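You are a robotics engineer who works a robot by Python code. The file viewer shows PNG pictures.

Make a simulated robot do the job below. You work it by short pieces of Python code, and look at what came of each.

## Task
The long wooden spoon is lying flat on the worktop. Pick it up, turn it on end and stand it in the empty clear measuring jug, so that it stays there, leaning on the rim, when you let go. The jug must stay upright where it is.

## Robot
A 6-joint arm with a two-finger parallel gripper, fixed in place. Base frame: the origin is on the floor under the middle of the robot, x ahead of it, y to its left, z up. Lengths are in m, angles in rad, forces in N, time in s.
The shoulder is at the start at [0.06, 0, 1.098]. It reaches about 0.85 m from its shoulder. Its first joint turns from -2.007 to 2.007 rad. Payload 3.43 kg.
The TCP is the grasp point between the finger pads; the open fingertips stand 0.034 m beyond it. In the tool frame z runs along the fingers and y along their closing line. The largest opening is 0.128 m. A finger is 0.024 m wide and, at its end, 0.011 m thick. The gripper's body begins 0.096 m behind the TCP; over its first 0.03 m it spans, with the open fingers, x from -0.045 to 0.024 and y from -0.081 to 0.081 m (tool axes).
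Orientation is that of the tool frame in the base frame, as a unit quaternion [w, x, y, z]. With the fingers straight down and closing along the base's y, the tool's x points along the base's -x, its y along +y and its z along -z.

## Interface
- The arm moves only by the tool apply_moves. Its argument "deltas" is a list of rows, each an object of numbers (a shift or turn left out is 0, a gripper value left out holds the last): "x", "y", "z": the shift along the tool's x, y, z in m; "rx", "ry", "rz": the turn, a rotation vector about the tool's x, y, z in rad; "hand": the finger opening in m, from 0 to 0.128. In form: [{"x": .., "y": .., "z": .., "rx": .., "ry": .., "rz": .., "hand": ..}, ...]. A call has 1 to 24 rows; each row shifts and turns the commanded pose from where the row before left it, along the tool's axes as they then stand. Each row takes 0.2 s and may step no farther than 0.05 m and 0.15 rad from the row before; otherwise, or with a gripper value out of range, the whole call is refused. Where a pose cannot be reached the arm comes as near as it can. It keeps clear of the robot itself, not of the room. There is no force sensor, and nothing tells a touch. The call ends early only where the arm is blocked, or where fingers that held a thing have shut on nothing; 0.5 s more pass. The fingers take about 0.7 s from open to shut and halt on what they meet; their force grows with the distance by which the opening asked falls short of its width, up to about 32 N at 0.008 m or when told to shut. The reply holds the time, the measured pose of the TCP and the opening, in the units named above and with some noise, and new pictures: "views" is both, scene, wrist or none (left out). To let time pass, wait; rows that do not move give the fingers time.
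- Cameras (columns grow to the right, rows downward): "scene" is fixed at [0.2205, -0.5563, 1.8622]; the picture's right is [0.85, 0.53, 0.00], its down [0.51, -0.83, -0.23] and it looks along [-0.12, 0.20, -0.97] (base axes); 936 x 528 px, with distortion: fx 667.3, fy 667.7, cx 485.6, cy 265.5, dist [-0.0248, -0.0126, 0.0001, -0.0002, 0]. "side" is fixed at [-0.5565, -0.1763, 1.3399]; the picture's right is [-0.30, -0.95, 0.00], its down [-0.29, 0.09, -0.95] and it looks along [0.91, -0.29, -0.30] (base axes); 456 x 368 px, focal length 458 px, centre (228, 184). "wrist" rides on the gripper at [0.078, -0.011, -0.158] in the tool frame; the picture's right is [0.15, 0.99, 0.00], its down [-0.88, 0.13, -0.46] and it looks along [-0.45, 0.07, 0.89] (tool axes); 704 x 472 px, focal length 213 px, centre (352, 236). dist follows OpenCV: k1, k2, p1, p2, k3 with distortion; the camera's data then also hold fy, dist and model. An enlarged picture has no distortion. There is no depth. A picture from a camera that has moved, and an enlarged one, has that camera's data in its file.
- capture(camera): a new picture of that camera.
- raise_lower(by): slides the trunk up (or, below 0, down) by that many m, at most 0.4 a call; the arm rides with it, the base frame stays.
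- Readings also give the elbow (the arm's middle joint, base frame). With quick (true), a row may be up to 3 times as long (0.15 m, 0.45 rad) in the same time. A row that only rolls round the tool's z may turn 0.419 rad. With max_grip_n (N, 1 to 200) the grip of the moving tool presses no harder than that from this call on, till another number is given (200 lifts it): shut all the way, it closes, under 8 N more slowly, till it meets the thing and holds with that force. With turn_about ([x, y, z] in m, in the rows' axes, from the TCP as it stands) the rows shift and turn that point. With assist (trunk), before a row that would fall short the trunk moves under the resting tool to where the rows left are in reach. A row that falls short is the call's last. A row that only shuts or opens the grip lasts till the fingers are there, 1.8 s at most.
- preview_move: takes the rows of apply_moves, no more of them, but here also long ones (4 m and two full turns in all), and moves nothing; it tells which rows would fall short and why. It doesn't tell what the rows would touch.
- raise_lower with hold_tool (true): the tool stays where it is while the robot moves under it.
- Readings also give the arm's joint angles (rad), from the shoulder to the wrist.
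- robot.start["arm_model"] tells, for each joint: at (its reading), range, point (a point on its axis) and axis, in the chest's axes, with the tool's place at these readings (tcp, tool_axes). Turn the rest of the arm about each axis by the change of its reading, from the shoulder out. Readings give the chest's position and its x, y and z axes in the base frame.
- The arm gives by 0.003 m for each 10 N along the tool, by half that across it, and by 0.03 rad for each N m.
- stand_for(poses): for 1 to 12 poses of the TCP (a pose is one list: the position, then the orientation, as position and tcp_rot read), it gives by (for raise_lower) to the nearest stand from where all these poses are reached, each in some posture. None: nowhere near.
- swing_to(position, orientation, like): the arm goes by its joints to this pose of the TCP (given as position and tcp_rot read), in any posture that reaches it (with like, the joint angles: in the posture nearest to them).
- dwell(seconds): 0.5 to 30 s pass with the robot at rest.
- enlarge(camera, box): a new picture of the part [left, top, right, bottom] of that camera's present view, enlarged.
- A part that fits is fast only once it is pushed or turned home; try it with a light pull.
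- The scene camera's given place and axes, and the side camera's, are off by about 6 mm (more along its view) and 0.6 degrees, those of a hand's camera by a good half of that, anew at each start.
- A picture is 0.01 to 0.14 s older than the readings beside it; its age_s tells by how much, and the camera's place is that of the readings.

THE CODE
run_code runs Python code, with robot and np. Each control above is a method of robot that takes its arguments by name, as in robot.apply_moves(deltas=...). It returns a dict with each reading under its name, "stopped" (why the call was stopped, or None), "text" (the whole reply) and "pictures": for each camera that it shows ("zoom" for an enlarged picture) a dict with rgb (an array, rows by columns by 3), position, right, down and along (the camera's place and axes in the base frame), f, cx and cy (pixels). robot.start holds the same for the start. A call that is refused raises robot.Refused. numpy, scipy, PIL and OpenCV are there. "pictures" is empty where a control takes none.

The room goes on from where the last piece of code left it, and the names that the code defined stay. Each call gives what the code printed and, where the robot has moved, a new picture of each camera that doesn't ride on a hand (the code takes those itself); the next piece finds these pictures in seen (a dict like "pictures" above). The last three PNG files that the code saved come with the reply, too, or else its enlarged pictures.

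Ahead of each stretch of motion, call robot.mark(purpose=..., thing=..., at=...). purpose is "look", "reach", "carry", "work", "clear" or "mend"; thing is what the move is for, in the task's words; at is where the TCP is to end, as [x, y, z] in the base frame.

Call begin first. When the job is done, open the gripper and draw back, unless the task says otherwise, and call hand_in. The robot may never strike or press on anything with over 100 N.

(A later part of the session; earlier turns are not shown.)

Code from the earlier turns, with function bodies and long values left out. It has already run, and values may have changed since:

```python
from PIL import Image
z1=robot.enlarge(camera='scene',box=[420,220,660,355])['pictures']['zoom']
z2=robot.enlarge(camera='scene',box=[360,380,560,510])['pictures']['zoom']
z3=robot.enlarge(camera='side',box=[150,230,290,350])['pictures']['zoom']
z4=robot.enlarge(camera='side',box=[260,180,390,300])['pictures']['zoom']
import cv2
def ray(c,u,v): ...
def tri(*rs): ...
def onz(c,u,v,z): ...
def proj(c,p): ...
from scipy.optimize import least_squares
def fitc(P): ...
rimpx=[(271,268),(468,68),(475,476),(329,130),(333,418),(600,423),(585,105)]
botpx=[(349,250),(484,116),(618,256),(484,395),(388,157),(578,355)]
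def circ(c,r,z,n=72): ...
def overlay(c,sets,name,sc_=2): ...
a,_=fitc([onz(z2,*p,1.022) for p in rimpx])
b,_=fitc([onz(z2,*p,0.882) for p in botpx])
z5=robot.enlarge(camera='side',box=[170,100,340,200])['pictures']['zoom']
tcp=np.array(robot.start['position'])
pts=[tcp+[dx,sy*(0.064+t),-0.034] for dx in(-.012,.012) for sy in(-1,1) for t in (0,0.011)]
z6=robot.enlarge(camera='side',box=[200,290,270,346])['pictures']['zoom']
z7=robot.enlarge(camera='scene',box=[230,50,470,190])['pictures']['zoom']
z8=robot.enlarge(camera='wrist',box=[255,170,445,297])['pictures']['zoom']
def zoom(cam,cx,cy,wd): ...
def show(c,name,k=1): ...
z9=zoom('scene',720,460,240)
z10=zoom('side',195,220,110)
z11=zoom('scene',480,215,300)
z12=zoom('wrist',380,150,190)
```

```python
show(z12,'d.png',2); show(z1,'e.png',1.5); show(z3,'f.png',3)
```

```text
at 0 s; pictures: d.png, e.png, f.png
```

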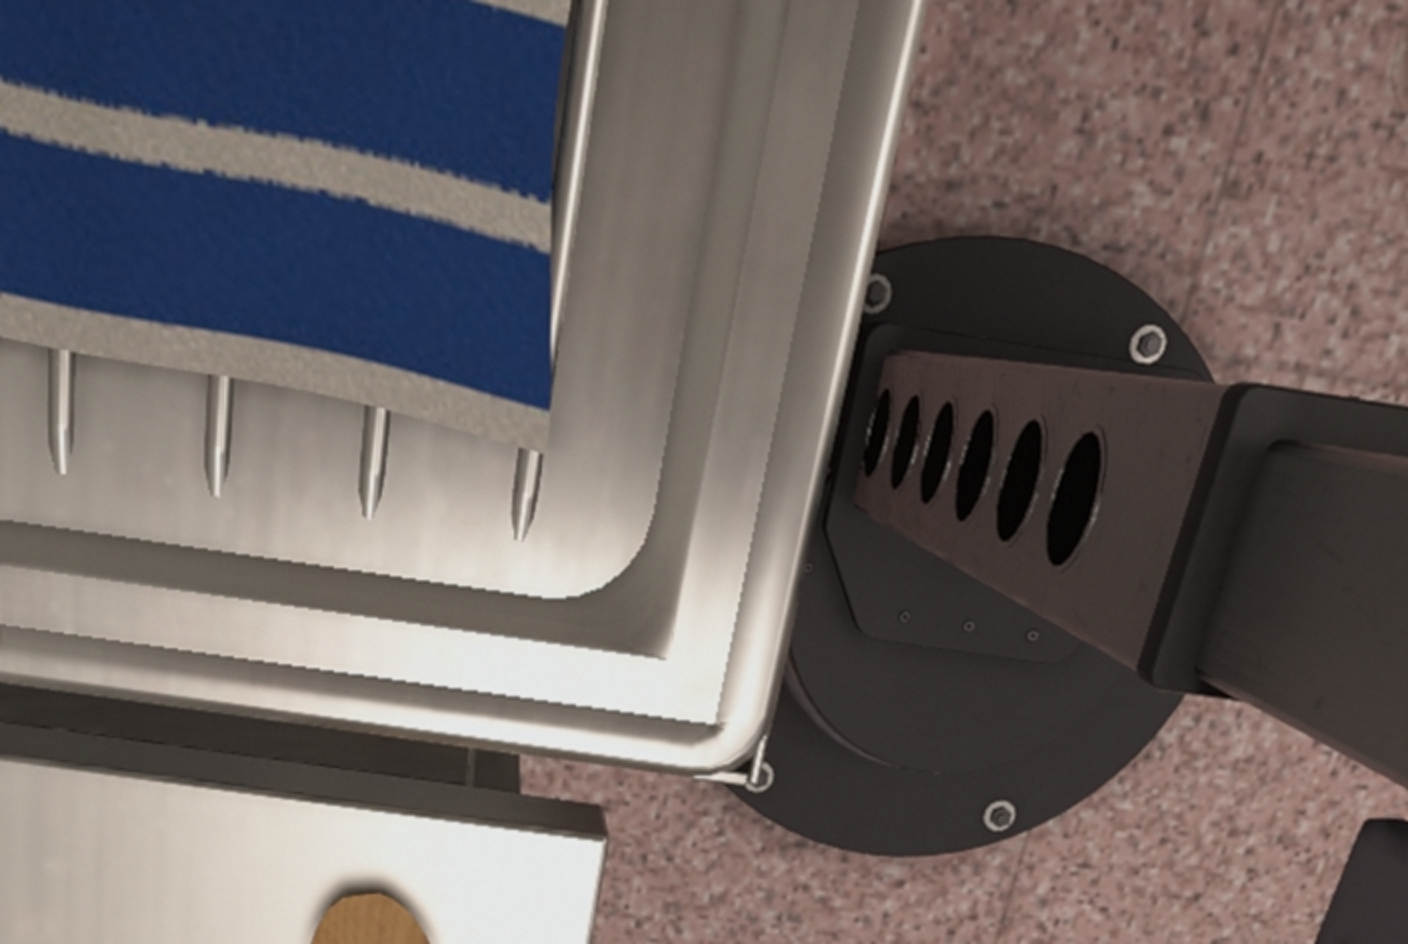

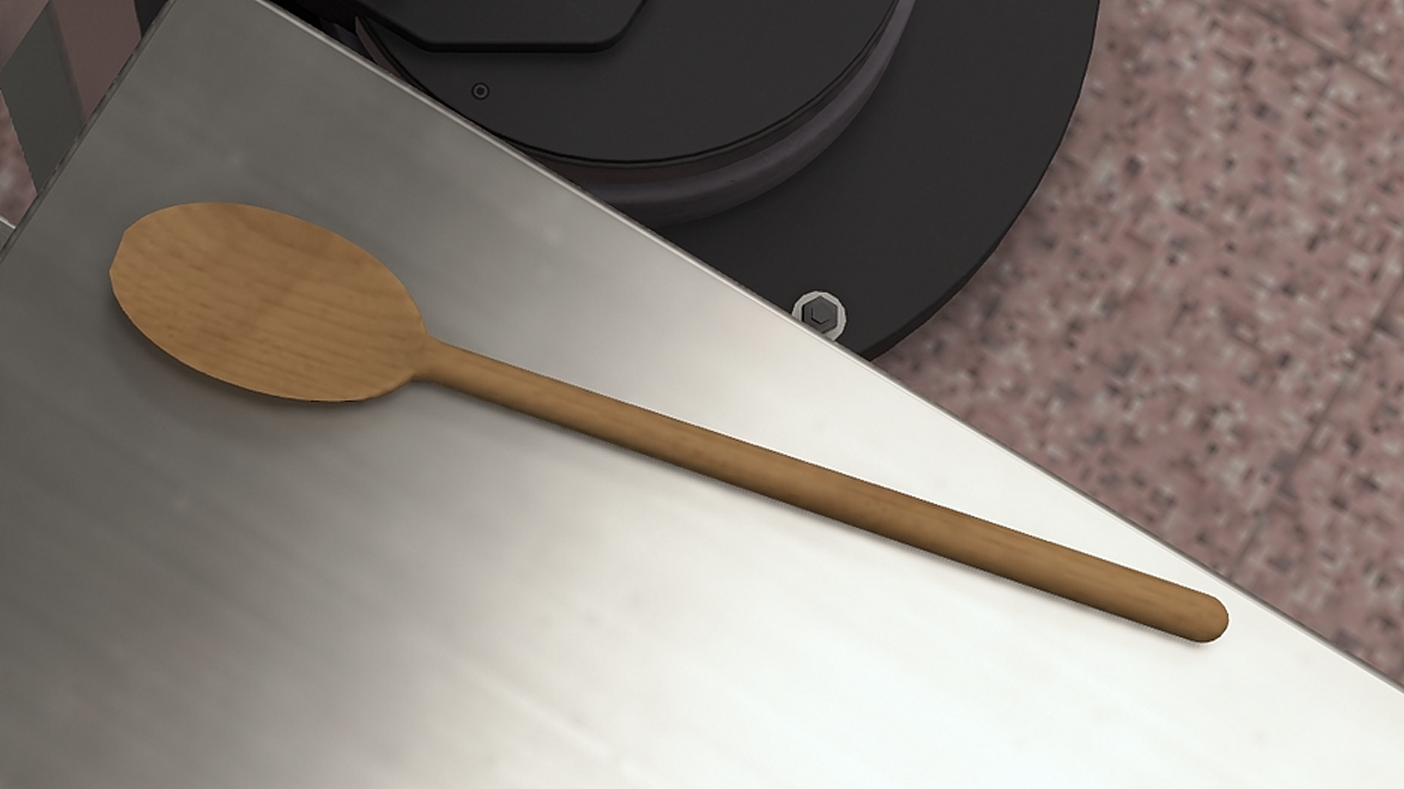

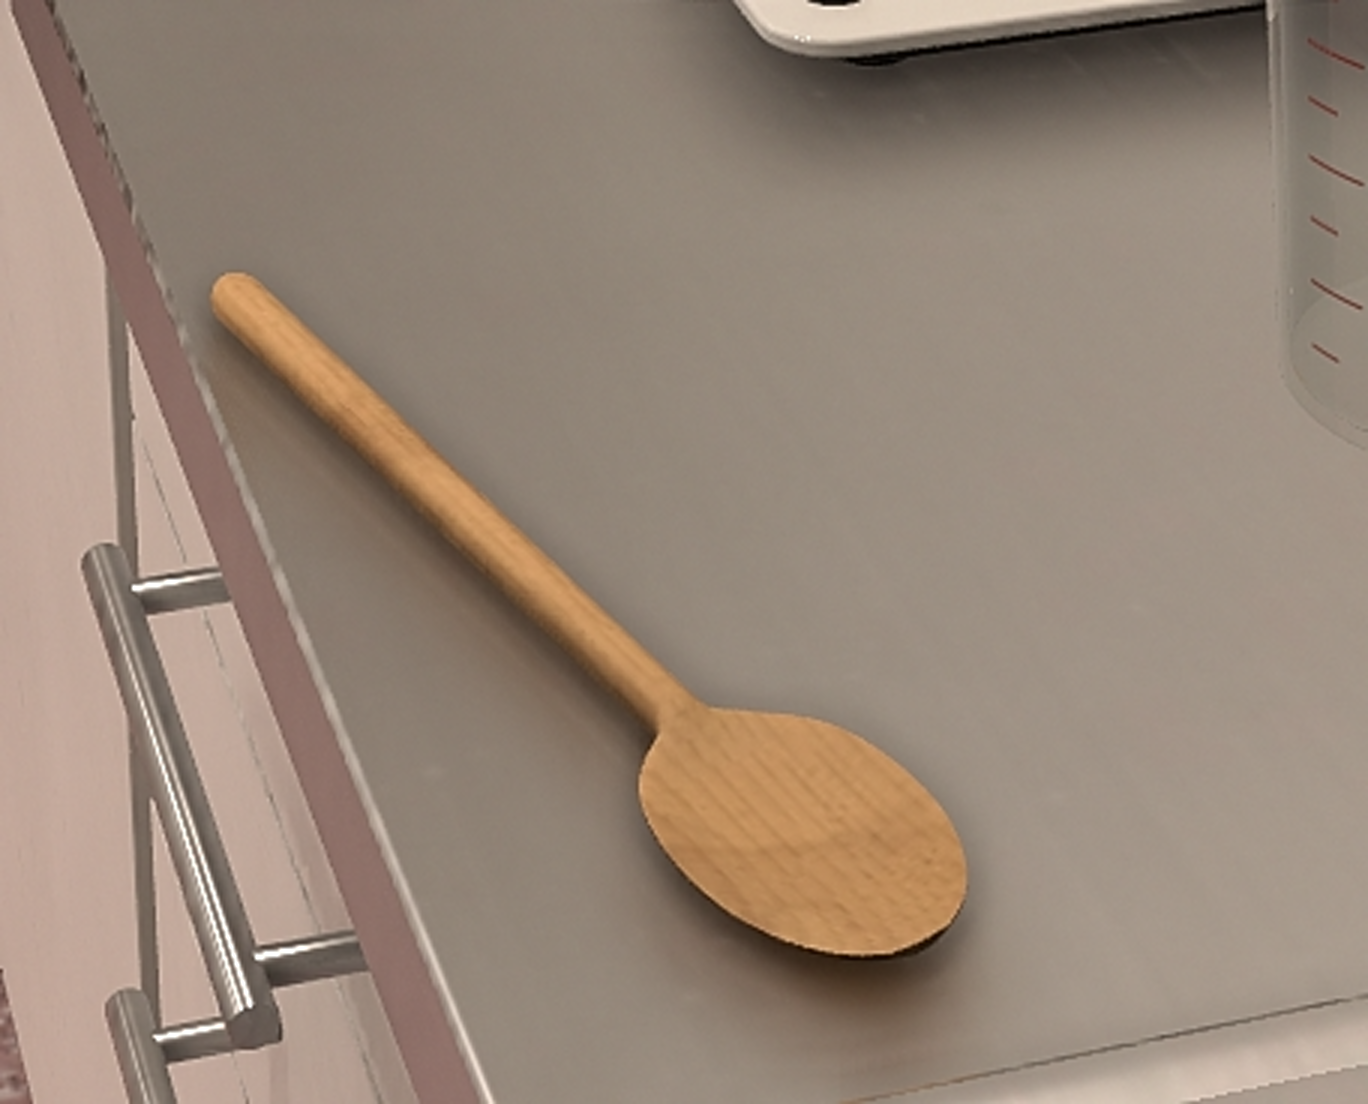

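```python
from scipy.spatial.transform import Rotation as Rot, Slerp
def corr(c,q):
    R=np.stack([c['right'],c['down'],c['along']],1)
    R2=R@Rot.from_rotvec(q[3:]).as_matrix()
    d=dict(c);d['position']=np.array(c['position'])+R@q[:3];d['right'],d['down'],d['along']=R2.T
    return d
known={'f0':pts[0],'f2':pts[2],'f4':pts[4],'f6':pts[6]}
obs=[]
def add(cam,c,k,**kw):
    for n,(u,v) in kw.items(): obs.append((cam,c,n,u/k,v/k))
add('scene',z7,1.5,f2=(866,117),f6=(966,174),f4=(583,704))
add('wrist',z8,2,f0=(192,186),f4=(196,359),f2=(1209,323),f6=(1162,484),neck=(614,489),tip=(586,271),TL=(826,217))
add('side',z5,3,f0=(1117,648),f4=(1047,610),f2=(280,720))
add('scene',z9,1.5,TR=(1152,180),T2=(1311,275),d1=(275,476),d2=(491,612),d3=(446,702),d4=(228,563),cl=(1321,583))
add('side',z10,3,TR=(88,537),T2=(60,469),d1=(1099,630),d2=(1015,523),d3=(1123,512),d4=(1212,616),cl=(323,380))
add('scene',z11,1.5,TL=(583,392),r1=(264,329),r2=(186,442),r3=(106,556),r4=(26,671),tw=(206,278),b1=(1263,386),b2=(1076,673),s1=(910,397),s2=(954,327),s3=(998,257))
add('wrist',z12,2,TL=(603,839),r1=(519,541),r2=(369,519),r3=(216,497),r4=(62,474),tw=(547,452),b1=(999,815),b2=(759,776),s1=(905,617),s2=(969,626),s3=(1033,635))
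add('scene',z1,1.5,neck=(423,357),tip=(116,252),end=(1204,618))
add('side',z3,3,neck=(683,718),tip=(922,938),end=(236,297))
cams=['scene','side','wrist']
def BA(extra=None):
    names=sorted({o[2] for o in obs}-set(known))
    P0=[tri(*[ray(o[1],o[3],o[4]) for o in obs if o[2]==n])[0] for n in names]
    sig={'scene':[.004,.004,.007,.007,.007,.007],'side':[.004,.004,.007,.007,.007,.007],'wrist':[.0025,.0025,.004,.004,.004,.004]}
    def f(x):
        Q={c:x[6*i:6*i+6] for i,c in enumerate(cams)}
        P=dict(known);P.update(zip(names,x[18:].reshape(-1,3)))
        r=[]
        for cam,c,n,u,v in obs:
            e=proj(corr(c,Q[cam]),P[n])[0]-[u,v]
            dist=np.linalg.norm(P[n]-c['position'])
            sg=np.hypot(0.8,c['f']*(0.0006 if n in known or n in('neck','tip','TL','TR','T2') else 0.0002)/dist)
            r+=list(e/sg)
        for c in cams:r+=list(Q[c]/sig[c])
        r+=[(P['TL'][2]-P['TR'][2])/0.0007]+[(P['d1'][2]-P[k][2])/0.0003 for k in('d2','d3','d4')]+[(P['r1'][2]-P[k][2])/0.0005 for k in('r2','r3','r4')]
        return np.array(r)
    res=least_squares(f,np.r_[np.zeros(18),np.ravel(P0)],x_scale=0.01)
    sd=np.sqrt(np.diag(np.linalg.inv(res.jac.T@res.jac)))
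    Q={c:res.x[6*i:6*i+6] for i,c in enumerate(cams)}
    P=dict(zip(names,res.x[18:].reshape(-1,3)))
    print('rms',np.sqrt(np.mean(res.fun**2)),[(o[0],o[2],res.fun[2*i:2*i+2].round(1)) for i,o in enumerate(obs) if np.abs(res.fun[2*i:2*i+2]).max()>2])
    for c in cams:print(c,Q[c])
    for n,s_ in zip(names,sd[18:].reshape(-1,3)):print(n,P[n],s_)
    return Q,P
Q,P=BA()
C=lambda cam,c:corr(c,Q[cam])
print('jug bottom',tri(ray(C('scene',z2),484,256),ray(C('side',z4),179,275)))
print('spout',tri(ray(C('scene',z2),703,272),ray(C('side',z4),97,57)))
```

```text
rms 0.44717997074269533 []
scene [-0.0034  0.0038  0.0119 -0.0005 -0.0003 -0.0098]
side [ 0.0036  0.0009  0.0047 -0.0069 -0.0024 -0.0006]
wrist [ 0.0047  0.0016  0.003  -0.0011 -0.0052  0.0027]
T2 [ 0.6456 -0.3166  0.8701] [0.0042 0.0022 0.0031]
TL [ 0.0118 -0.3188  0.8706] [0.0011 0.001  0.0027]
TR [ 0.6016 -0.3169  0.8706] [0.0038 0.0021 0.0028]
b1 [0.1858 0.1047 0.0558] [0.0041 0.0064 0.0159]
b2 [ 0.1812 -0.1086  0.0578] [0.004  0.0044 0.015 ]
cl [ 0.6783 -0.382   0.8721] [0.0044 0.0022 0.0032]
d1 [ 0.4456 -0.4976  0.8892] [0.0029 0.0016 0.0025]
d2 [ 0.5046 -0.4974  0.8893] [0.0032 0.0017 0.0026]
d3 [ 0.5051 -0.5212  0.8891] [0.0032 0.0018 0.0026]
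d4 [ 0.4458 -0.5212  0.8892] [0.0029 0.0016 0.0025]
end [ 0.3198 -0.3297  0.8778] [0.0021 0.0014 0.0023]
neck [ 0.1185 -0.3781  0.8809] [0.0014 0.001  0.0021]
r1 [-0.0812 -0.3617  0.8961] [0.0009 0.0008 0.0023]
r2 [-0.081  -0.4062  0.8961] [0.0009 0.0008 0.0023]
r3 [-0.0808 -0.4507  0.8961] [0.0009 0.0009 0.0023]
r4 [-0.0807 -0.4949  0.8961] [0.0009 0.001  0.0023]
s1 [ 0.0218 -0.0482  0.1654] [0.003  0.0047 0.0141]
s2 [0.0213 0.0007 0.1659] [0.003  0.0051 0.0143]
s3 [0.0208 0.0499 0.1666] [0.003  0.0056 0.0145]
tip [ 0.0377 -0.3972  0.8829] [0.0012 0.0009 0.002 ]
tw [-0.1063 -0.3576  0.8978] [0.0009 0.0008 0.0027]
jug bottom (array([ 0.2083, -0.5979,  0.8742]), [0.0004, 0.0004])
spout (array([ 0.2685, -0.5599,  1.0149]), [0.0009, 0.0009])
at 0 s; pictures: none, as the robot has not moved
```

```python
am=robot.start['arm_model']
def FK(q,chest=np.array([0.0011,-0.0001,1.0976])):
    R=np.eye(3);t=np.zeros(3);J=[]
    for i in range(7):
        ax=np.array(am['axis'][i]);p=np.array(am['point'][i])
        J.append(R@p+t+chest)
        if not ax.any():continue
        Ri=Rot.from_rotvec(ax/np.linalg.norm(ax)*(q[i]-am['at'][i])).as_matrix()
        t=R@(p-Ri@p)+t;R=R@Ri
    return R@np.array(am['tcp'])+t+chest,R@np.array(am['tool_axes']).T,J
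def IK(p,R,q0):
    idx=[0,1,3,4,5,6]
    def f(x):
        q=np.zeros(7);q[idx]=x;a,B,_=FK(q)
        return np.r_[a-p,0.3*Rot.from_matrix(B.T@R).as_rotvec()]
    r=least_squares(f,np.array(q0)[idx]);q=np.zeros(7);q[idx]=r.x
    return q,np.abs(r.fun).max()
def ori(phi,th):
    # phi: azimuth of the handle end; th: pitch of the tool (bowl down)
    l=np.array([np.cos(phi),np.sin(phi),0]);Z=np.array([0,0,1.])
    x=-np.cos(th)*l-np.sin(th)*Z; z=-np.cos(th)*Z+np.sin(th)*l
    return np.stack([x,np.cross(z,x),z],1)
def qmat(q):return Rot.from_quat([q[1],q[2],q[3],q[0]]).as_matrix()
def rows_of(p0,R0,poses):
    rows=[]
    for ps in poses:
        p,R=ps[:2]
        d=R0.T@(p-p0);r=Rot.from_matrix(R0.T@R).as_rotvec()
        row=dict(zip(['x','y','z','rx','ry','rz'],map(float,np.r_[d,r])))
        if len(ps)>2 and ps[2] is not None:row['hand']=float(ps[2])
        assert np.linalg.norm(d)<0.05 and np.linalg.norm(r)<0.15,(d,r)
        rows.append(row);p0,R0=p,R
    return rows
d=P['end']-P['neck'];phi0=np.arctan2(d[1],d[0]);d/=np.linalg.norm(d)
G=P['neck']+d*(0.222-np.linalg.norm(P['neck']-P['tip']));print(G,np.degrees(phi0))
JC=np.array([0.2083,-0.597,0])
q=robot.start['joint angles']
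q,e=IK(np.array([G[0],G[1],0.9065]),ori(phi0,0),q);print(q,e);qg=q
for ph in(13,-10,-25,-45):
    q=qg
    for th,off,z in((40,0,1.06),(75,0,1.05),(75,-.02,0.93),(58,-.04,0.878)):
        R=ori(np.radians(ph),np.radians(th));l=np.array([np.cos(np.radians(ph)),np.sin(np.radians(ph)),0])
        p=JC+l*off+[0,0,z]-R@[0.222,0,0.024]
        q,e=IK(p,R,q);print(ph,th,p,q,round(e,4),FK(q)[2][5])
```

```text
[ 0.2535 -0.3457  0.8788] 13.522126748540831
[ 1.0626  0.4449  0.      1.9269  0.0001  0.7699 -1.2986] 1.7847016768447777e-14
13 40 [ 0.359  -0.5622  1.2211] [ 1.3518  0.9677  0.      0.2326  0.7462  1.7142 -1.3292] 0.0454 [ 0.1771 -0.5215  1.3795]
13 75 [ 0.2417 -0.5893  1.2706] [ 1.6741  1.098   0.      0.2326  1.3971  1.8074 -1.4055] 0.048 [ 0.0027 -0.5633  1.3077]
13 75 [ 0.2222 -0.5938  1.1506] [ 1.6983  1.2719  0.      0.2326  1.328   1.8341 -1.5944] 0.0353 [-0.0144 -0.5893  1.2066]
13 58 [ 0.2641 -0.5841  1.079 ] [ 1.5834  1.271   0.      0.2326  1.0185  1.7473 -1.64  ] 0.0226 [ 0.0536 -0.594   1.2071]
-10 40 [ 0.3606 -0.6239  1.2211] [ 1.341   0.9747  0.      0.2326  0.6424  1.4681 -1.0352] 0.0431 [ 0.1832 -0.5221  1.3758]
-10 75 [ 0.2421 -0.603   1.2706] [ 1.6737  1.0538  0.      0.2326  1.3012  1.5643 -1.2777] 0.0042 [ 0.004  -0.5536  1.3326]
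-10 75 [ 0.2224 -0.5995  1.1506] [ 1.709   1.5619  0.     -0.3918  1.3155  1.6395 -1.1742] 0.0 [-0.0164 -0.5573  1.2156]
-10 58 [ 0.2647 -0.6069  1.079 ] [ 1.5813  1.5336  0.     -0.3186  0.9936  1.6256 -1.1841] 0.0 [ 0.0551 -0.5699  1.212 ]
-25 40 [ 0.3484 -0.6624  1.2211] [ 1.3354  0.9793  0.      0.2326  0.5387  1.3293 -0.83  ] 0.0427 [ 0.1864 -0.5226  1.3733]
-25 75 [ 0.2394 -0.6115  1.2706] [ 1.6521  1.3902  0.     -0.5059  1.143   1.475  -0.8161] 0.0 [ 0.0197 -0.5089  1.3356]
-25 75 [ 0.2212 -0.603   1.1506] [ 1.6893  1.7708  0.     -0.8506  1.1701  1.4873 -0.861 ] 0.0 [ 0.0015 -0.5005  1.2156]
-25 58 [ 0.2602 -0.6212  1.079 ] [ 1.5591  1.6982  0.     -0.6718  0.871   1.531  -0.8813] 0.0 [ 0.0673 -0.5312  1.212 ]
-45 40 [ 0.3176 -0.7063  1.2211] [ 1.3307  0.9846  0.      0.2327  0.3574  1.1853 -0.5284] 0.0428 [ 0.1892 -0.5235  1.3705]
-45 75 [ 0.2325 -0.6212  1.2706] [ 1.5707  1.5421  0.     -0.906   0.7708  1.3719 -0.4427] 0.0 [ 0.0612 -0.4497  1.3356]
-45 75 [ 0.2184 -0.6071  1.1506] [ 1.6031  1.9243  0.     -1.2208  0.8099  1.3388 -0.5062] 0.0 [ 0.047  -0.4356  1.2156]
-45 58 [ 0.2488 -0.6375  1.079 ] [ 1.4944  1.821   0.     -0.9499  0.5928  1.419  -0.5281] 0.0 [ 0.0984 -0.4869  1.212 ]
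at 0 s; pictures: none, as the robot has not moved
```

```python
from math import comb
def bez(CP,t):
    n=len(CP)-1;return sum(comb(n,i)*(1-t)**(n-i)*t**i*np.array(CP[i],float) for i in range(n+1))
def ease(n,ramp=3):
    v=np.minimum(1,np.minimum(np.arange(n)+.6,n-1-np.arange(n)+.6)/ramp);return np.cumsum(v)/v.sum()
def arcl(fun,ss):
    tt=np.linspace(0,1,400);X=np.array([fun(t) for t in tt]);L=np.r_[0,np.cumsum(np.linalg.norm(np.diff(X,axis=0),axis=1))]
    return np.interp(ss*L[-1],L,tt)
pc=np.array(robot.start['position']);Rc=qmat(robot.start['tcp_rot'])
pre=np.array([G[0],G[1],0.945])
CP=[pc,pc+[0.15,0.005,-0.05],pre+[0,0,0.16],pre]
ss=ease(13);ts=arcl(lambda t:bez(CP,t),ss)
sl=Slerp([0,1],Rot.from_matrix([Rc,ori(phi0,0)]))
poses=[(bez(CP,t),sl(min(s_,1)).as_matrix(),0.128+(0.044-0.128)*min(1,s_*1.15)) for t,s_ in zip(ts,ss)]
rows=rows_of(pc,Rc,poses)
pv=robot.preview_move(deltas=rows);print(pv['text'])
```

```text
every row is in reach
at 0 s; pictures: scene, side
```

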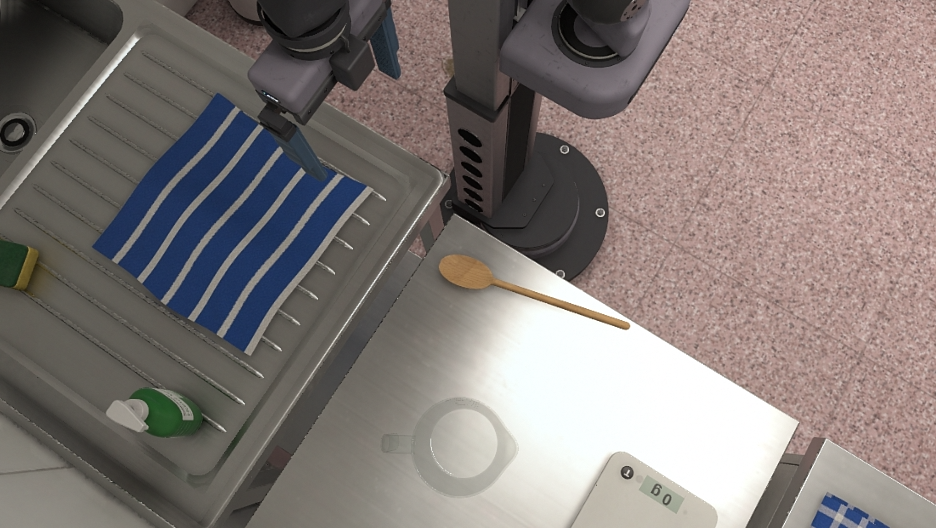

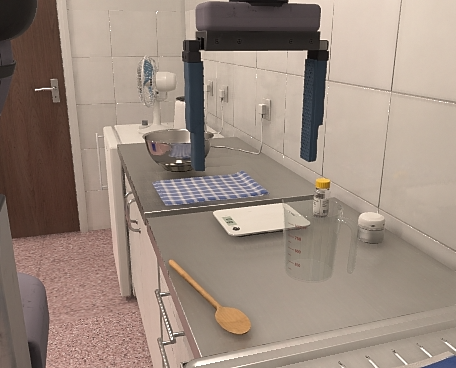

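```python
robot.mark(purpose='reach',thing='long wooden spoon',at=[float(G[0]),float(G[1]),0.9065])
r=robot.apply_moves(deltas=rows);print(r['text'])
pc,Rc=poses[-1][:2]
pm,Rm=np.array(r['position']),qmat(r['tcp_rot']);print(pc-pm,Rot.from_matrix(Rm.T@Rc).as_rotvec())
w1=robot.capture(camera='wrist')['pictures']['wrist']
def tips(p,R,wd):return np.array([p+R@[sx*.012,sy*wd/2,.034] for sx in(1,-1) for sy in(-1,1)])
T1=tips(pm,Rm,r['width'])
LM=np.array([P[k] for k in('tip','neck','end','TL','TR','r1','r2','r3','r4','tw','d1','d2','d3','d4')])
overlay(C('wrist',w1),[(T1,(255,0,0)),(LM,(255,0,0))],'a.png',2)
y1=zoom('side',185,268,76);overlay(C('side',y1),[(T1,(255,0,0)),(LM,(255,0,0))],'b.png',3)
y2=zoom('wrist',352,220,170);overlay(C('wrist',y2),[(T1,(255,0,0)),(LM,(255,0,0)),(np.linspace(P['neck'],P['end'],20),(0,0,255))],'c.png',2)
print(proj(C('side',y1),T1)*3,proj(C('wrist',y2),T1)*2,proj(C('wrist',y2),P['end'])*2)
```

```text
clock: 3.0
position: [0.2554, -0.3464, 0.9455]
tcp_rot: [-0.001, -0.119, 0.993, -0.001]
width: 0.0438
joint angles: [1.056, 0.368, 0.0, 1.89, -0.003, 0.881, -1.292]
elbow: [0.1275, -0.1206, 1.3617]
joints allow a turn about the tool's z of: [4.189, -1.571]
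trunk travel left (down, up): [-0.778, 0.212]
chest position: [0.0012, -0.0001, 1.0976]
chest axes: [[1.0, 0.0, -0.0001], [0.0, 1.0, 0.0], [0.0001, 0.0, 1.0]]
[-0.0019  0.0007 -0.0005] [-0.0018 -0.0022  0.0025]
[[912.2197 419.7637]
 [553.0138 518.0929]
 [813.9889 335.6595]
 [460.1658 429.8918]] [[474.9151 314.5468]
 [859.3152 367.2785]
 [458.4017 508.3311]
 [823.2108 555.9348]] [[611.9555 767.0289]]
at 3 s; pictures: scene, side, a.png, b.png, c.png
```

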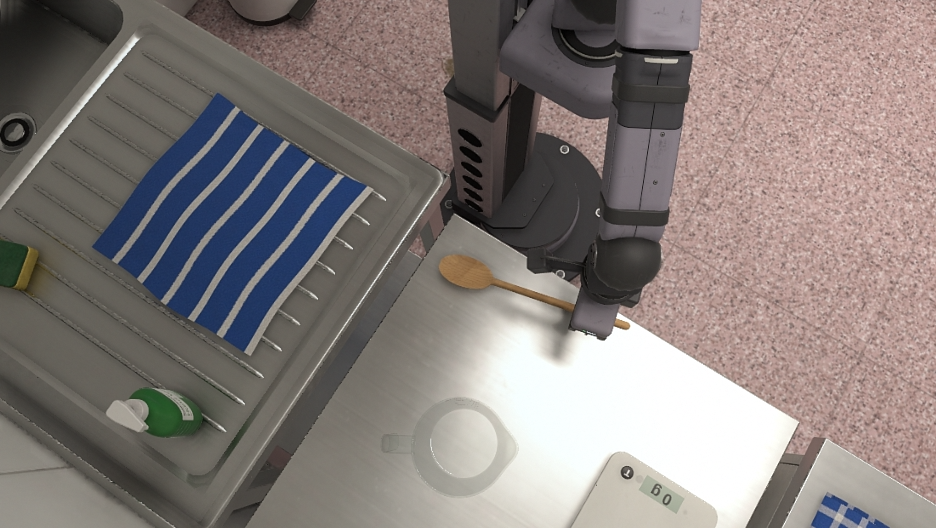

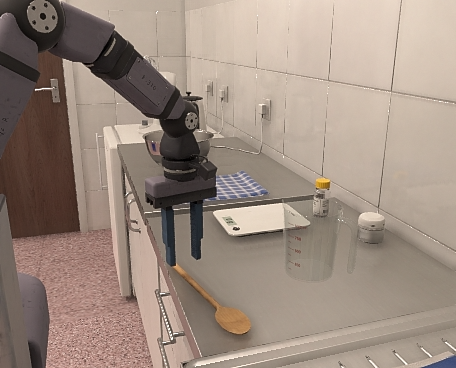

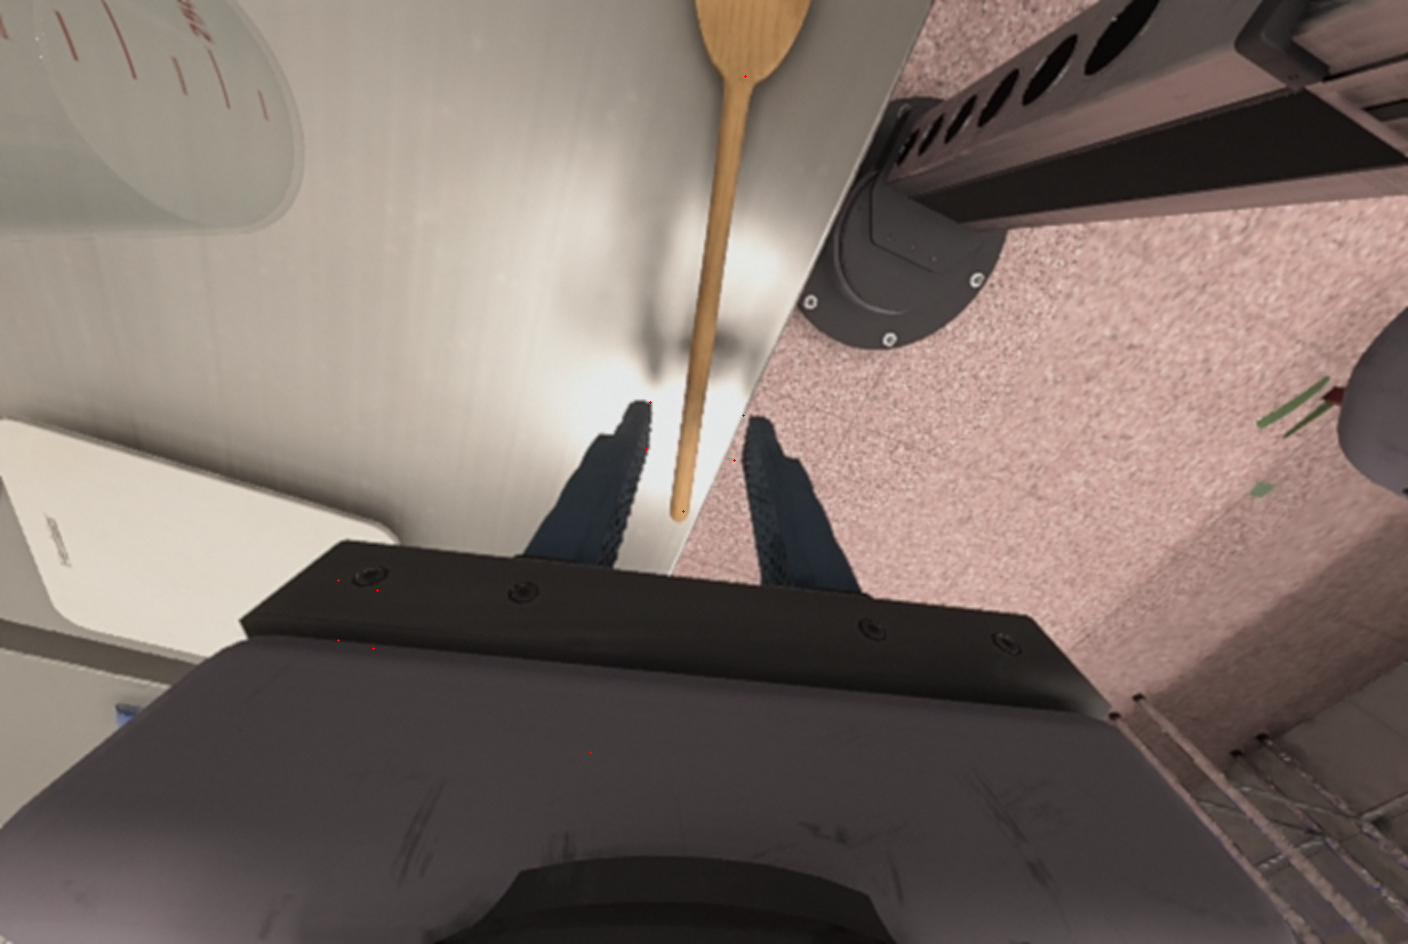

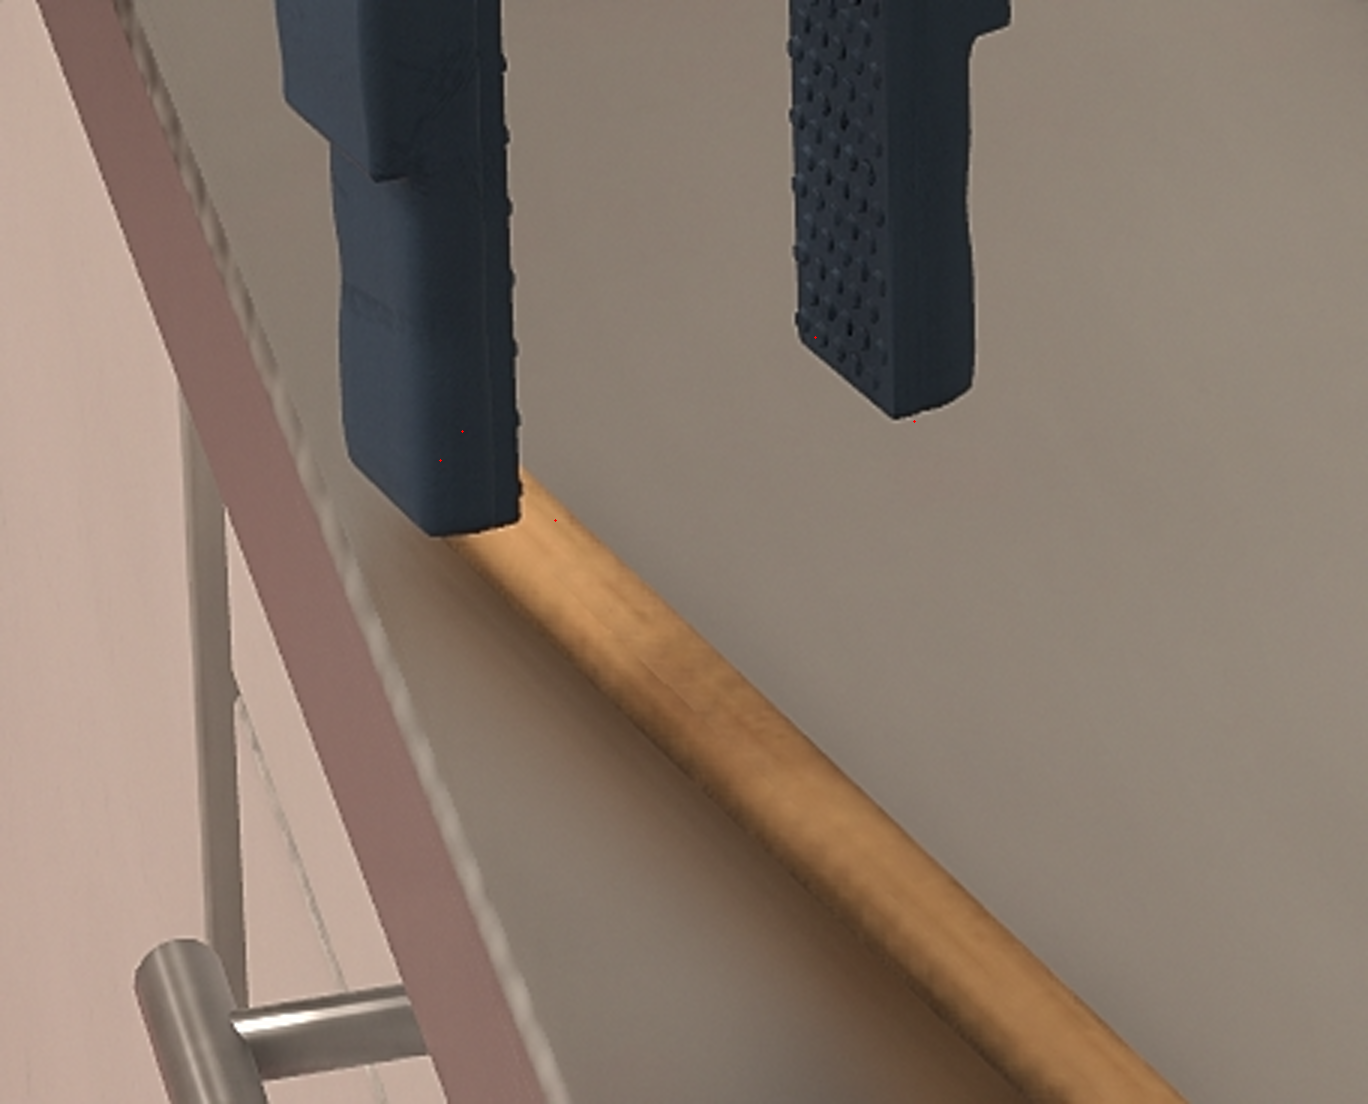

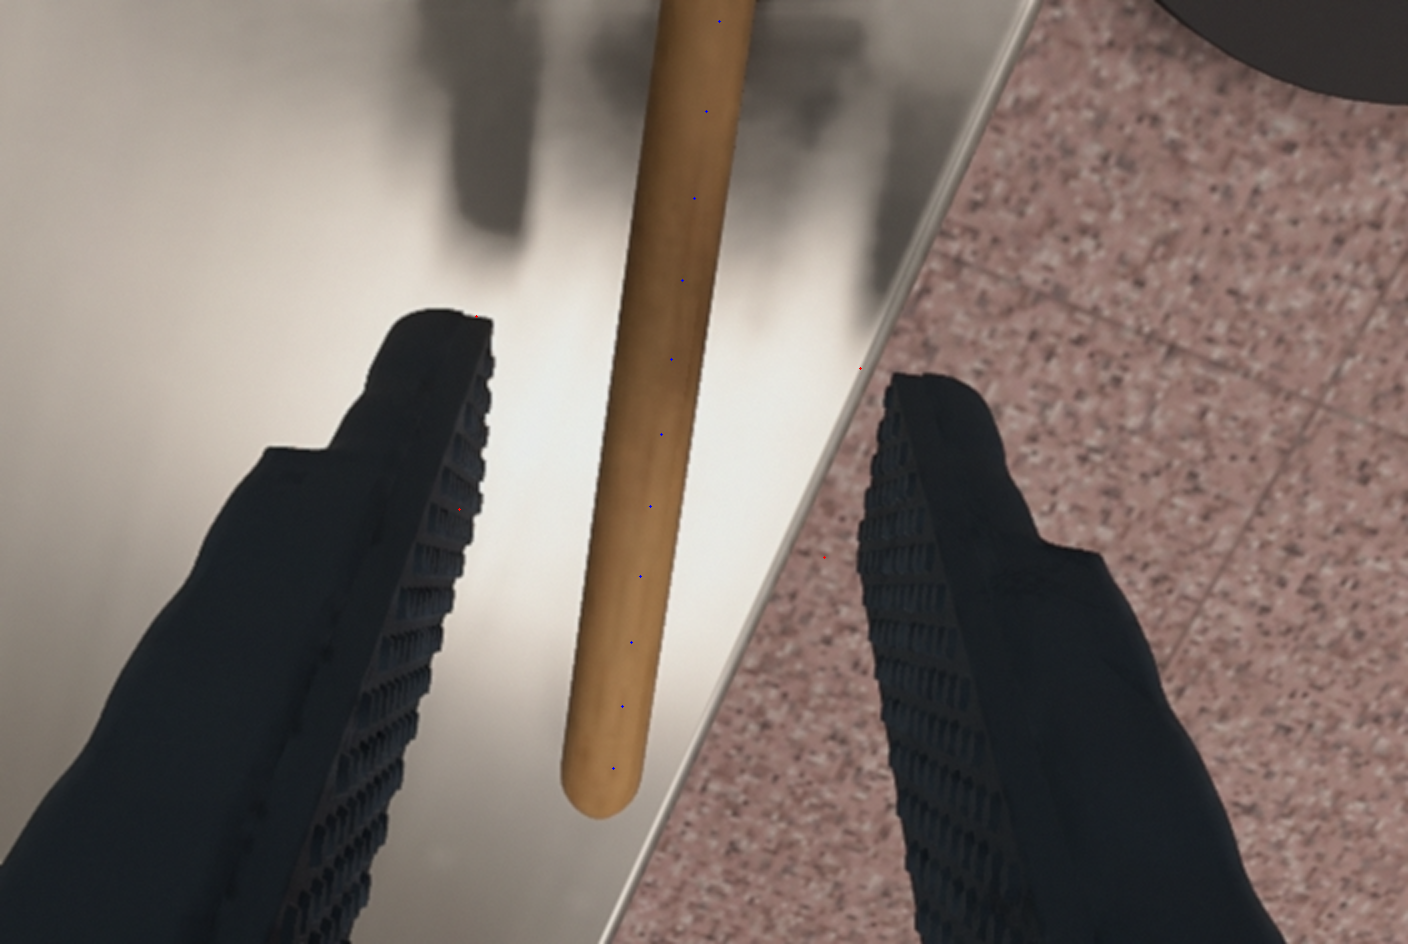

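```python
print(w1['position'],y2['position'])
cs=[robot.capture(camera='wrist') for i in range(6)]
print(cs[0]['text'],cs[0].keys())
for c in cs:print(c['pictures']['wrist']['position'],c['pictures']['wrist']['along'],c.get('position'),c.get('clock'))
w0=robot.start['pictures']['wrist'];R0=qmat(robot.start['tcp_rot'])
print(R0.T@(w0['position']-tcp),Rm.T@(w1['position']-pm),Rm.T@(y2['position']-pm))
print(FK(r['joint angles'])[:2])
y3=zoom('wrist',400,90,240);show(y3,'a.png',2)
y4=zoom('wrist',120,80,240);overlay(C('wrist',y4),[(circ(JC,0.048,0.874),(255,0,0))],'b.png',2)
```

```text
[ 0.1818 -0.3735  1.1045] [ 0.1818 -0.3735  1.1045]
taken dict_keys(['stopped', 'text', 'taken', 'pictures'])
[ 0.1818 -0.3735  1.1045] [ 0.4219  0.1679 -0.8909] None None
[ 0.1818 -0.3735  1.1045] [ 0.4219  0.1679 -0.8909] None None
[ 0.1818 -0.3735  1.1045] [ 0.4219  0.1679 -0.8909] None None
[ 0.1818 -0.3735  1.1045] [ 0.4219  0.1679 -0.8909] None None
[ 0.1818 -0.3735  1.1045] [ 0.4219  0.1679 -0.8909] None None
[ 0.1818 -0.3735  1.1045] [ 0.4219  0.1679 -0.8909] None None
[ 0.0772 -0.0131 -0.1569] [ 0.0783 -0.0092 -0.1588] [ 0.0783 -0.0092 -0.1588]
(array([ 0.2559, -0.3457,  0.946 ]), array([[-0.9718, -0.2357, -0.0008],
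       [-0.2357,  0.9718, -0.0035],
       [ 0.0016, -0.0032, -1.    ]]))
at 3 s; pictures: a.png, b.png
```

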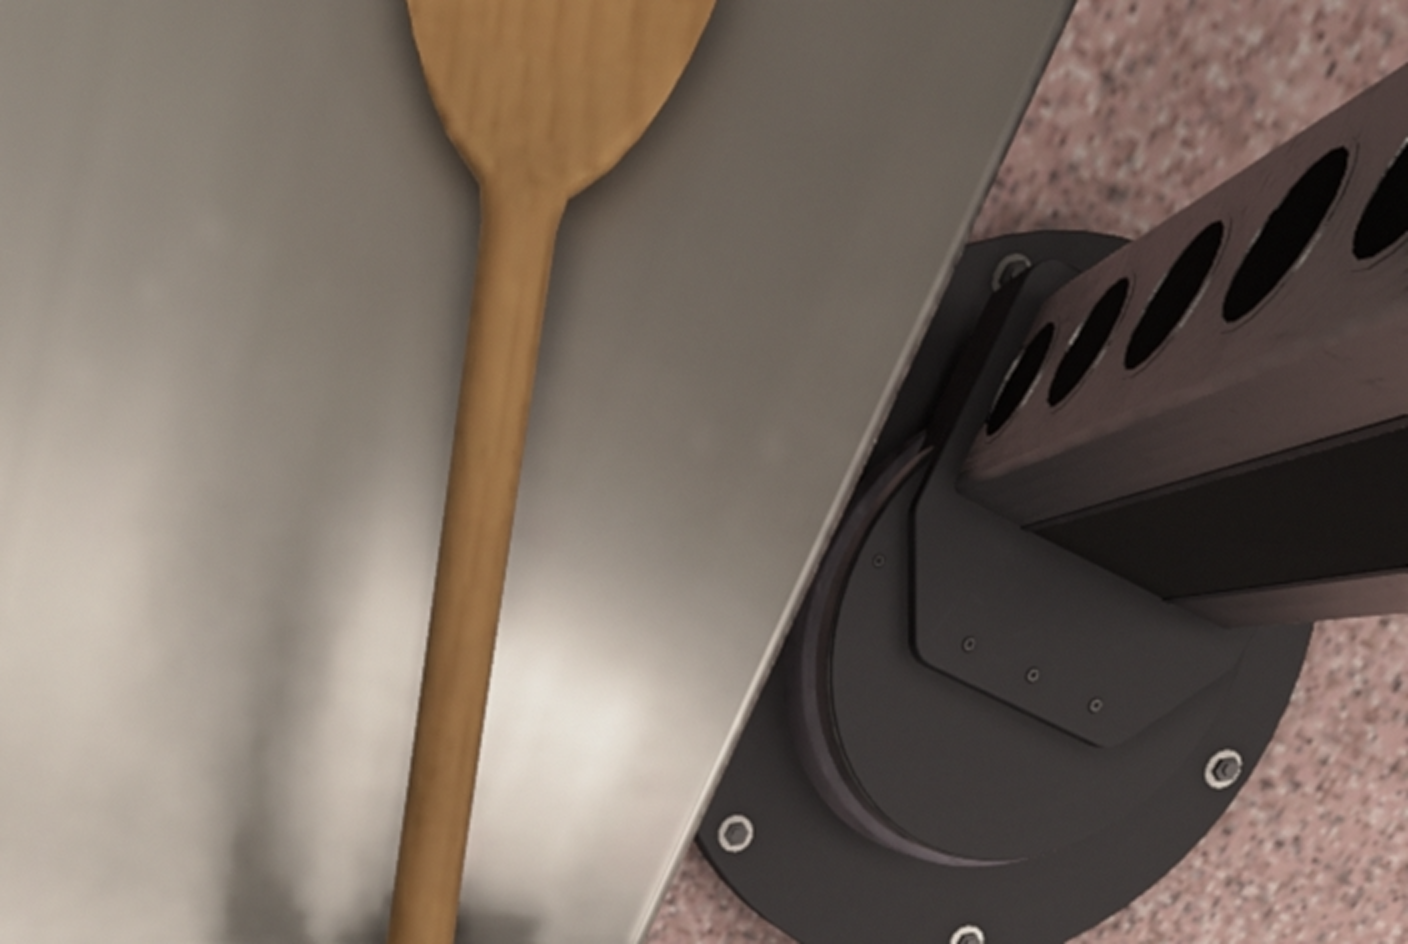

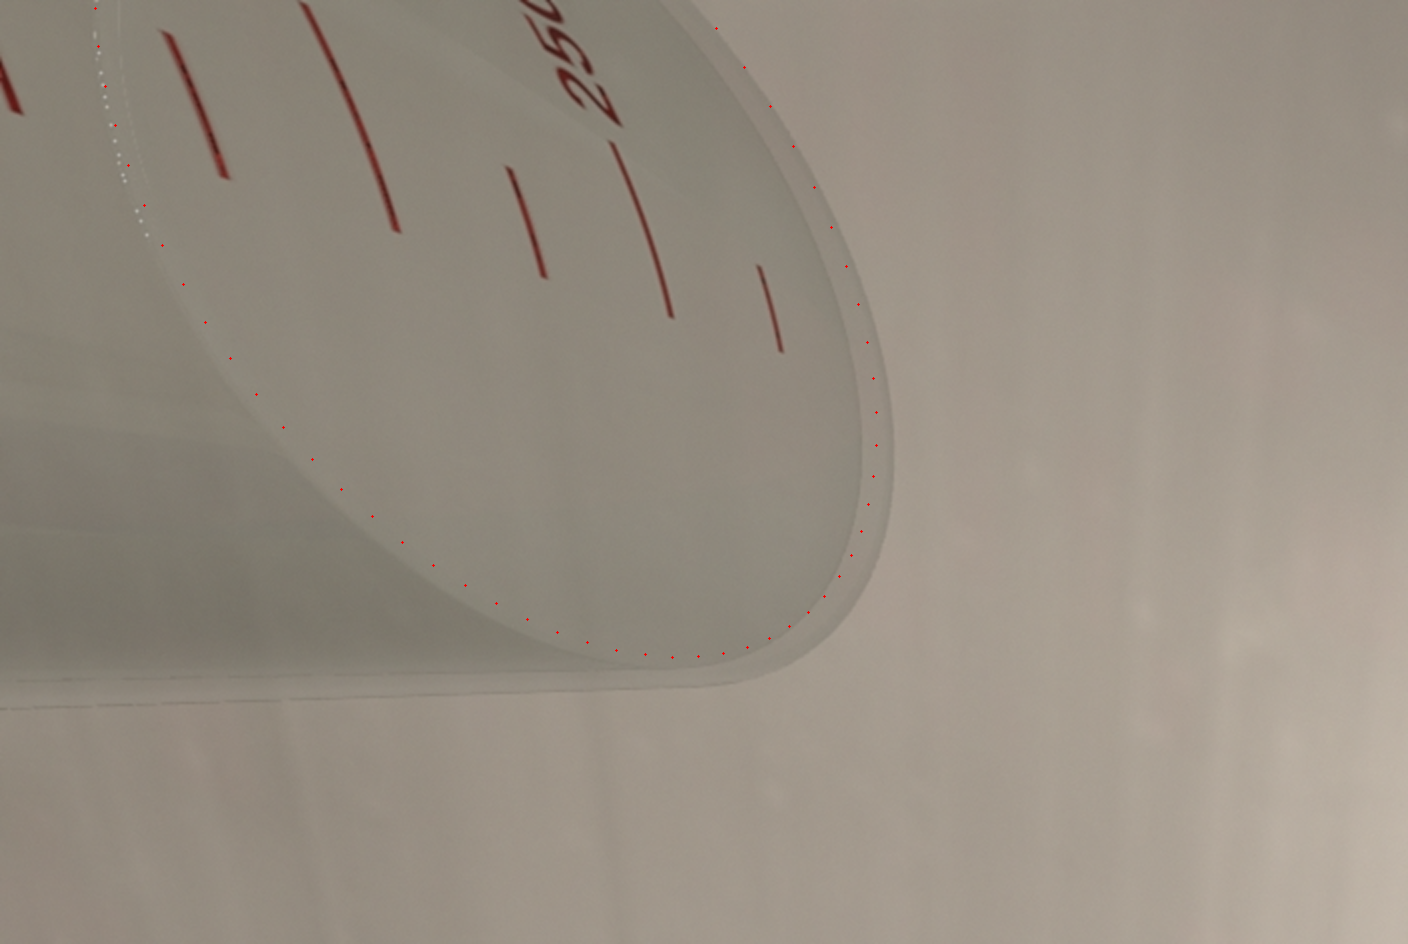

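```python
Rcam=R0.T@np.stack([w0['right'],w0['down'],w0['along']],1)
Rcam2=Rm.T@np.stack([w1['right'],w1['down'],w1['along']],1)
print(Rot.from_matrix(Rcam.T@Rcam2).as_rotvec())
tcam=np.array([0.078,-0.011,-0.158])
TP=[((tcp+FK(robot.start['joint angles'])[0])/2,R0),((pm+FK(r['joint angles'])[0])/2,Rm)]
# tool-fixed points: name -> (pose index, sx, sy, width)
fing={'f0':(0,1,-1,.128),'f2':(0,1,1,.128),'f4':(0,-1,-1,.128),'f6':(0,-1,1,.128),
      'g0':(1,1,-1,.044),'g2':(1,1,1,.044),'g4':(1,-1,-1,.044)}
wpose={id(z8):0,id(z12):0,id(y2):1,id(y3):1,id(y4):1}
add('side',y1,3,g0=(895,419),g2=(521,522),g4=(801,339))
add('wrist',y2,2,g0=(493,319),g2=(892,373),end=(602,776))
add('wrist',y3,2,neck=(524,192),s1=(969,644),s2=(1033,675),s3=(1095,705),b2=(735,833),b3=(1223,769),m1=(782,352),m2=(672,318),m3=(611,142),m4=(398,233))
add('scene',z11,1.5,b3=(1097,91))
add('side',z4,3,m1=(345,804),m2=(345,739),m3=(397,769),m4=(343,616))
def wcam(c,p,R):
    d=dict(c);d['position']=p+R@tcam;d['right'],d['down'],d['along']=(R@Rcam).T;return d
def BA2():
    names=sorted({o[2] for o in obs}-set(fing))
    P0=[tri(*[ray(o[1],o[3],o[4]) for o in obs if o[2]==n])[0] for n in names]
    sig={'scene':[.004,.004,.008,.007,.007,.007],'side':[.004,.004,.008,.007,.007,.007],'wrist':[.0025,.0025,.004,.004,.004,.004]}
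    n0=19+6*len(TP)
    def unp(x):
        Q={c:x[6*i:6*i+6] for i,c in enumerate(cams)}
        T=[(p+x[19+6*i:22+6*i],R@Rot.from_rotvec(x[22+6*i:25+6*i]).as_matrix()) for i,(p,R) in enumerate(TP)]
        P=dict(zip(names,x[n0:].reshape(-1,3)))
        for k,(i,sx,sy,wd) in fing.items():P[k]=T[i][0]+T[i][1]@[sx*.012,sy*(wd+x[18])/2,.034]
        return Q,T,P
    def f(x):
        Q,T,P=unp(x);r=[]
        for cam,c,n,u,v in obs:
            if cam=='wrist':c=wcam(c,*T[wpose[id(c)]])
            e=proj(corr(c,Q[cam]),P[n])[0]-[u,v]
            dist=np.linalg.norm(P[n]-c['position'])
            sg=np.hypot(0.7,c['f']*(0.0006 if n in('neck','tip','TL','TR','T2') else 0.0002)/dist)
            r+=list(e/sg)
        for c in cams:r+=list(Q[c]/sig[c])
        r+=[x[18]/.002]+list(x[19:n0]/np.tile([.0007]*3+[.002]*3,len(TP)))
        r+=[(P['TL'][2]-P['TR'][2])/0.0007]+[(P['d1'][2]-P[k][2])/0.0003 for k in('d2','d3','d4')]+[(P['r1'][2]-P[k][2])/0.0005 for k in('r2','r3','r4')]
        return np.array(r)
    res=least_squares(f,np.r_[np.zeros(n0),np.ravel(P0)],x_scale=0.01)
    sd=np.sqrt(np.diag(np.linalg.inv(res.jac.T@res.jac)))
    Q,T,P=unp(res.x)
    print('rms',np.sqrt(np.mean(res.fun**2)),[(o[0],o[2],res.fun[2*i:2*i+2].round(1)) for i,o in enumerate(obs) if np.abs(res.fun[2*i:2*i+2]).max()>2])
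    for c in cams:print(c,Q[c])
    print(res.x[18:n0])
    for n,s_ in zip(names,sd[n0:].reshape(-1,3)):
        if n in('TL','TR','T2','end','neck','tip','m1','m2'):print(n,P[n],s_)
    return Q,T,P
Q,T,P=BA2()
print('jug bottom',tri(ray(C('scene',z2),484,256),ray(C('side',z4),179,275)))
print('spout',tri(ray(C('scene',z2),703,272),ray(C('side',z4),97,57)))
print(T[1][0],[T[1][1].T@(P[k]-T[1][0]) for k in('tip','neck','end')])
```

```text
[-0.0002 -0.0038 -0.0004]
rms 21.40859789996443 [('scene', 'f2', array([14.1,  3. ])), ('scene', 'f6', array([ 10.2, -11.9])), ('scene', 'f4', array([13.2,  3.8])), ('wrist', 'f0', array([71.1, 33.7])), ('wrist', 'f4', array([67.3,  5.8])), ('wrist', 'f2', array([-48.4,  22.1])), ('wrist', 'f6', array([-43.2,  -5.9])), ('wrist', 'neck', array([-38.5, -33.3])), ('wrist', 'tip', array([-5.6, -9.2])), ('wrist', 'TL', array([-4.4, -2.5])), ('side', 'f0', array([52.3, -8.9])), ('side', 'f4', array([39.4, -7.2])), ('side', 'f2', array([-28.6,  11.3])), ('scene', 'd1', array([-2.1,  0.7])), ('scene', 'd3', array([-2.2,  2.2])), ('scene', 'd4', array([-2.1,  1.3])), ('side', 'TR', array([-2. , -0.7])), ('side', 'd1', array([-2.7, -3.7])), ('side', 'd2', array([-4.1,  1. ])), ('side', 'd3', array([-4.9,  1.7])), ('side', 'd4', array([-3.5, -1.4])), ('scene', 'TL', array([ 5.2, -5.9])), ('scene', 'r1', array([-10.6,  -0.9])), ('scene', 'r2', array([-7.2,  3.2])), ('scene', 'r3', array([-5. ,  6.3])), ('scene', 'r4', array([-3.5,  9.5])), ('scene', 'tw', array([-8.7,  7.7])), ('scene', 'b1', array([ 3.9, -6.1])), ('scene', 'b2', array([ 20. , -15.2])), ('scene', 's1', array([6.1, 9.5])), ('scene', 's2', array([-0.1,  6.6])), ('scene', 's3', array([-6.2,  4. ])), ('wrist', 'TL', array([-4.1, -2.4])), ('wrist', 'r1', array([ 3.7, 11.9])), ('wrist',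 'r2', array([6.7, 6.7])), ('wrist', 'r3', array([9.4, 2.8])), ('wrist', 'r4', array([12.3, -0.5])), ('wrist', 'tw', array([11.8,  7.3])), ('wrist', 'b1', array([-11.2,  -6.3])), ('wrist', 'b2', array([-20. ,   6.6])), ('wrist', 's1', array([-3.3, -2.3])), ('wrist', 's2', array([ 0. , -3.4])), ('wrist', 's3', array([ 3.4, -3.9])), ('scene', 'neck', array([-38. ,  -0.7])), ('scene', 'tip', array([ 7.3, -3.6])), ('scene', 'end', array([ 2.9, -9.8])), ('side', 'neck', array([ 34.6, -18.3])), ('side', 'tip', array([ 0.7, -2.3])), ('side', 'end', array([-17.9, -18. ])), ('side', 'g0', array([55.7, 11. ])), ('side', 'g2', array([ 4.9, 22.9])), ('side', 'g4', array([32.4,  6.3])), ('wrist', 'g0', array([17.3, 28.3])), ('wrist', 'g2', array([ 8.4, 29.1])), ('wrist', 'end', array([-18.6, -25.8])), ('wrist', 'neck', array([ 41.4, 104. ])), ('wrist', 's1', array([15.9, -0.4])), ('wrist', 's2', array([8.1, 5.7])), ('wrist', 's3', array([ 0.3, 11.8])), ('wrist', 'b2', array([ -1.1, -32.5])), ('wrist', 'b3', array([-16.3,   5.7])), ('wrist', 'm1', array([-24.8, -40.6])), ('wrist', 'm2', array([-18.2, -29. ])), ('wrist', 'm3', array([-12.1, -18.1])), ('wrist', 'm4', array([-4., -6.])), ('scene', 'b3', array([-8.4, -9.9])), ('side', 'm1', array([-77.1, -13.1])), ('side', 'm2', array([-57.8,  -7.4])), ('side', 'm3', array([-41.3,  -1.7])), ('side', 'm4', array([-13.6,  -0.3]))]
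scene [ 0.0772  0.1371  0.0215  0.1451 -0.0983  0.1152]
side [-0.0941  0.0337  0.0888  0.0364  0.1388 -0.0027]
wrist [-0.0159 -0.0127 -0.0988 -0.0617  0.0449 -0.0057]
[ 0.0215  0.016   0.0288 -0.0177  0.0456  0.0131  0.0111 -0.0251 -0.028
  0.0229 -0.0929 -0.0637 -0.1082]
T2 [ 0.5892 -0.3921  0.9076] [0.0016 0.0011 0.0014]
TL [ 0.0068 -0.2992  0.9064] [0.0009 0.0009 0.0012]
TR [ 0.5533 -0.3871  0.9063] [0.0015 0.0011 0.0012]
end [ 0.3066 -0.3584  0.9138] [0.0009 0.0007 0.0009]
m1 [ 0.0644 -0.4327  0.9966] [0.0007 0.0007 0.0007]
m2 [ 0.0708 -0.4446  1.0008] [0.0007 0.0007 0.0007]
neck [ 0.0917 -0.3943  0.931 ] [0.0007 0.0007 0.0009]
tip [ 0.0309 -0.3839  0.9183] [0.0008 0.0007 0.0009]
jug bottom (array([ 0.1789, -0.5971,  0.9074]), [0.0028, 0.0028])
spout (array([ 0.2598, -0.5772,  1.0244]), [0.0017, 0.0017])
[ 0.2305 -0.374   0.9686] [array([0.1941, 0.0545, 0.0426]), array([0.1397, 0.0251, 0.0308]), array([-0.0732, -0.0161,  0.0586])]
at 3 s; pictures: none, as the robot has not moved
```

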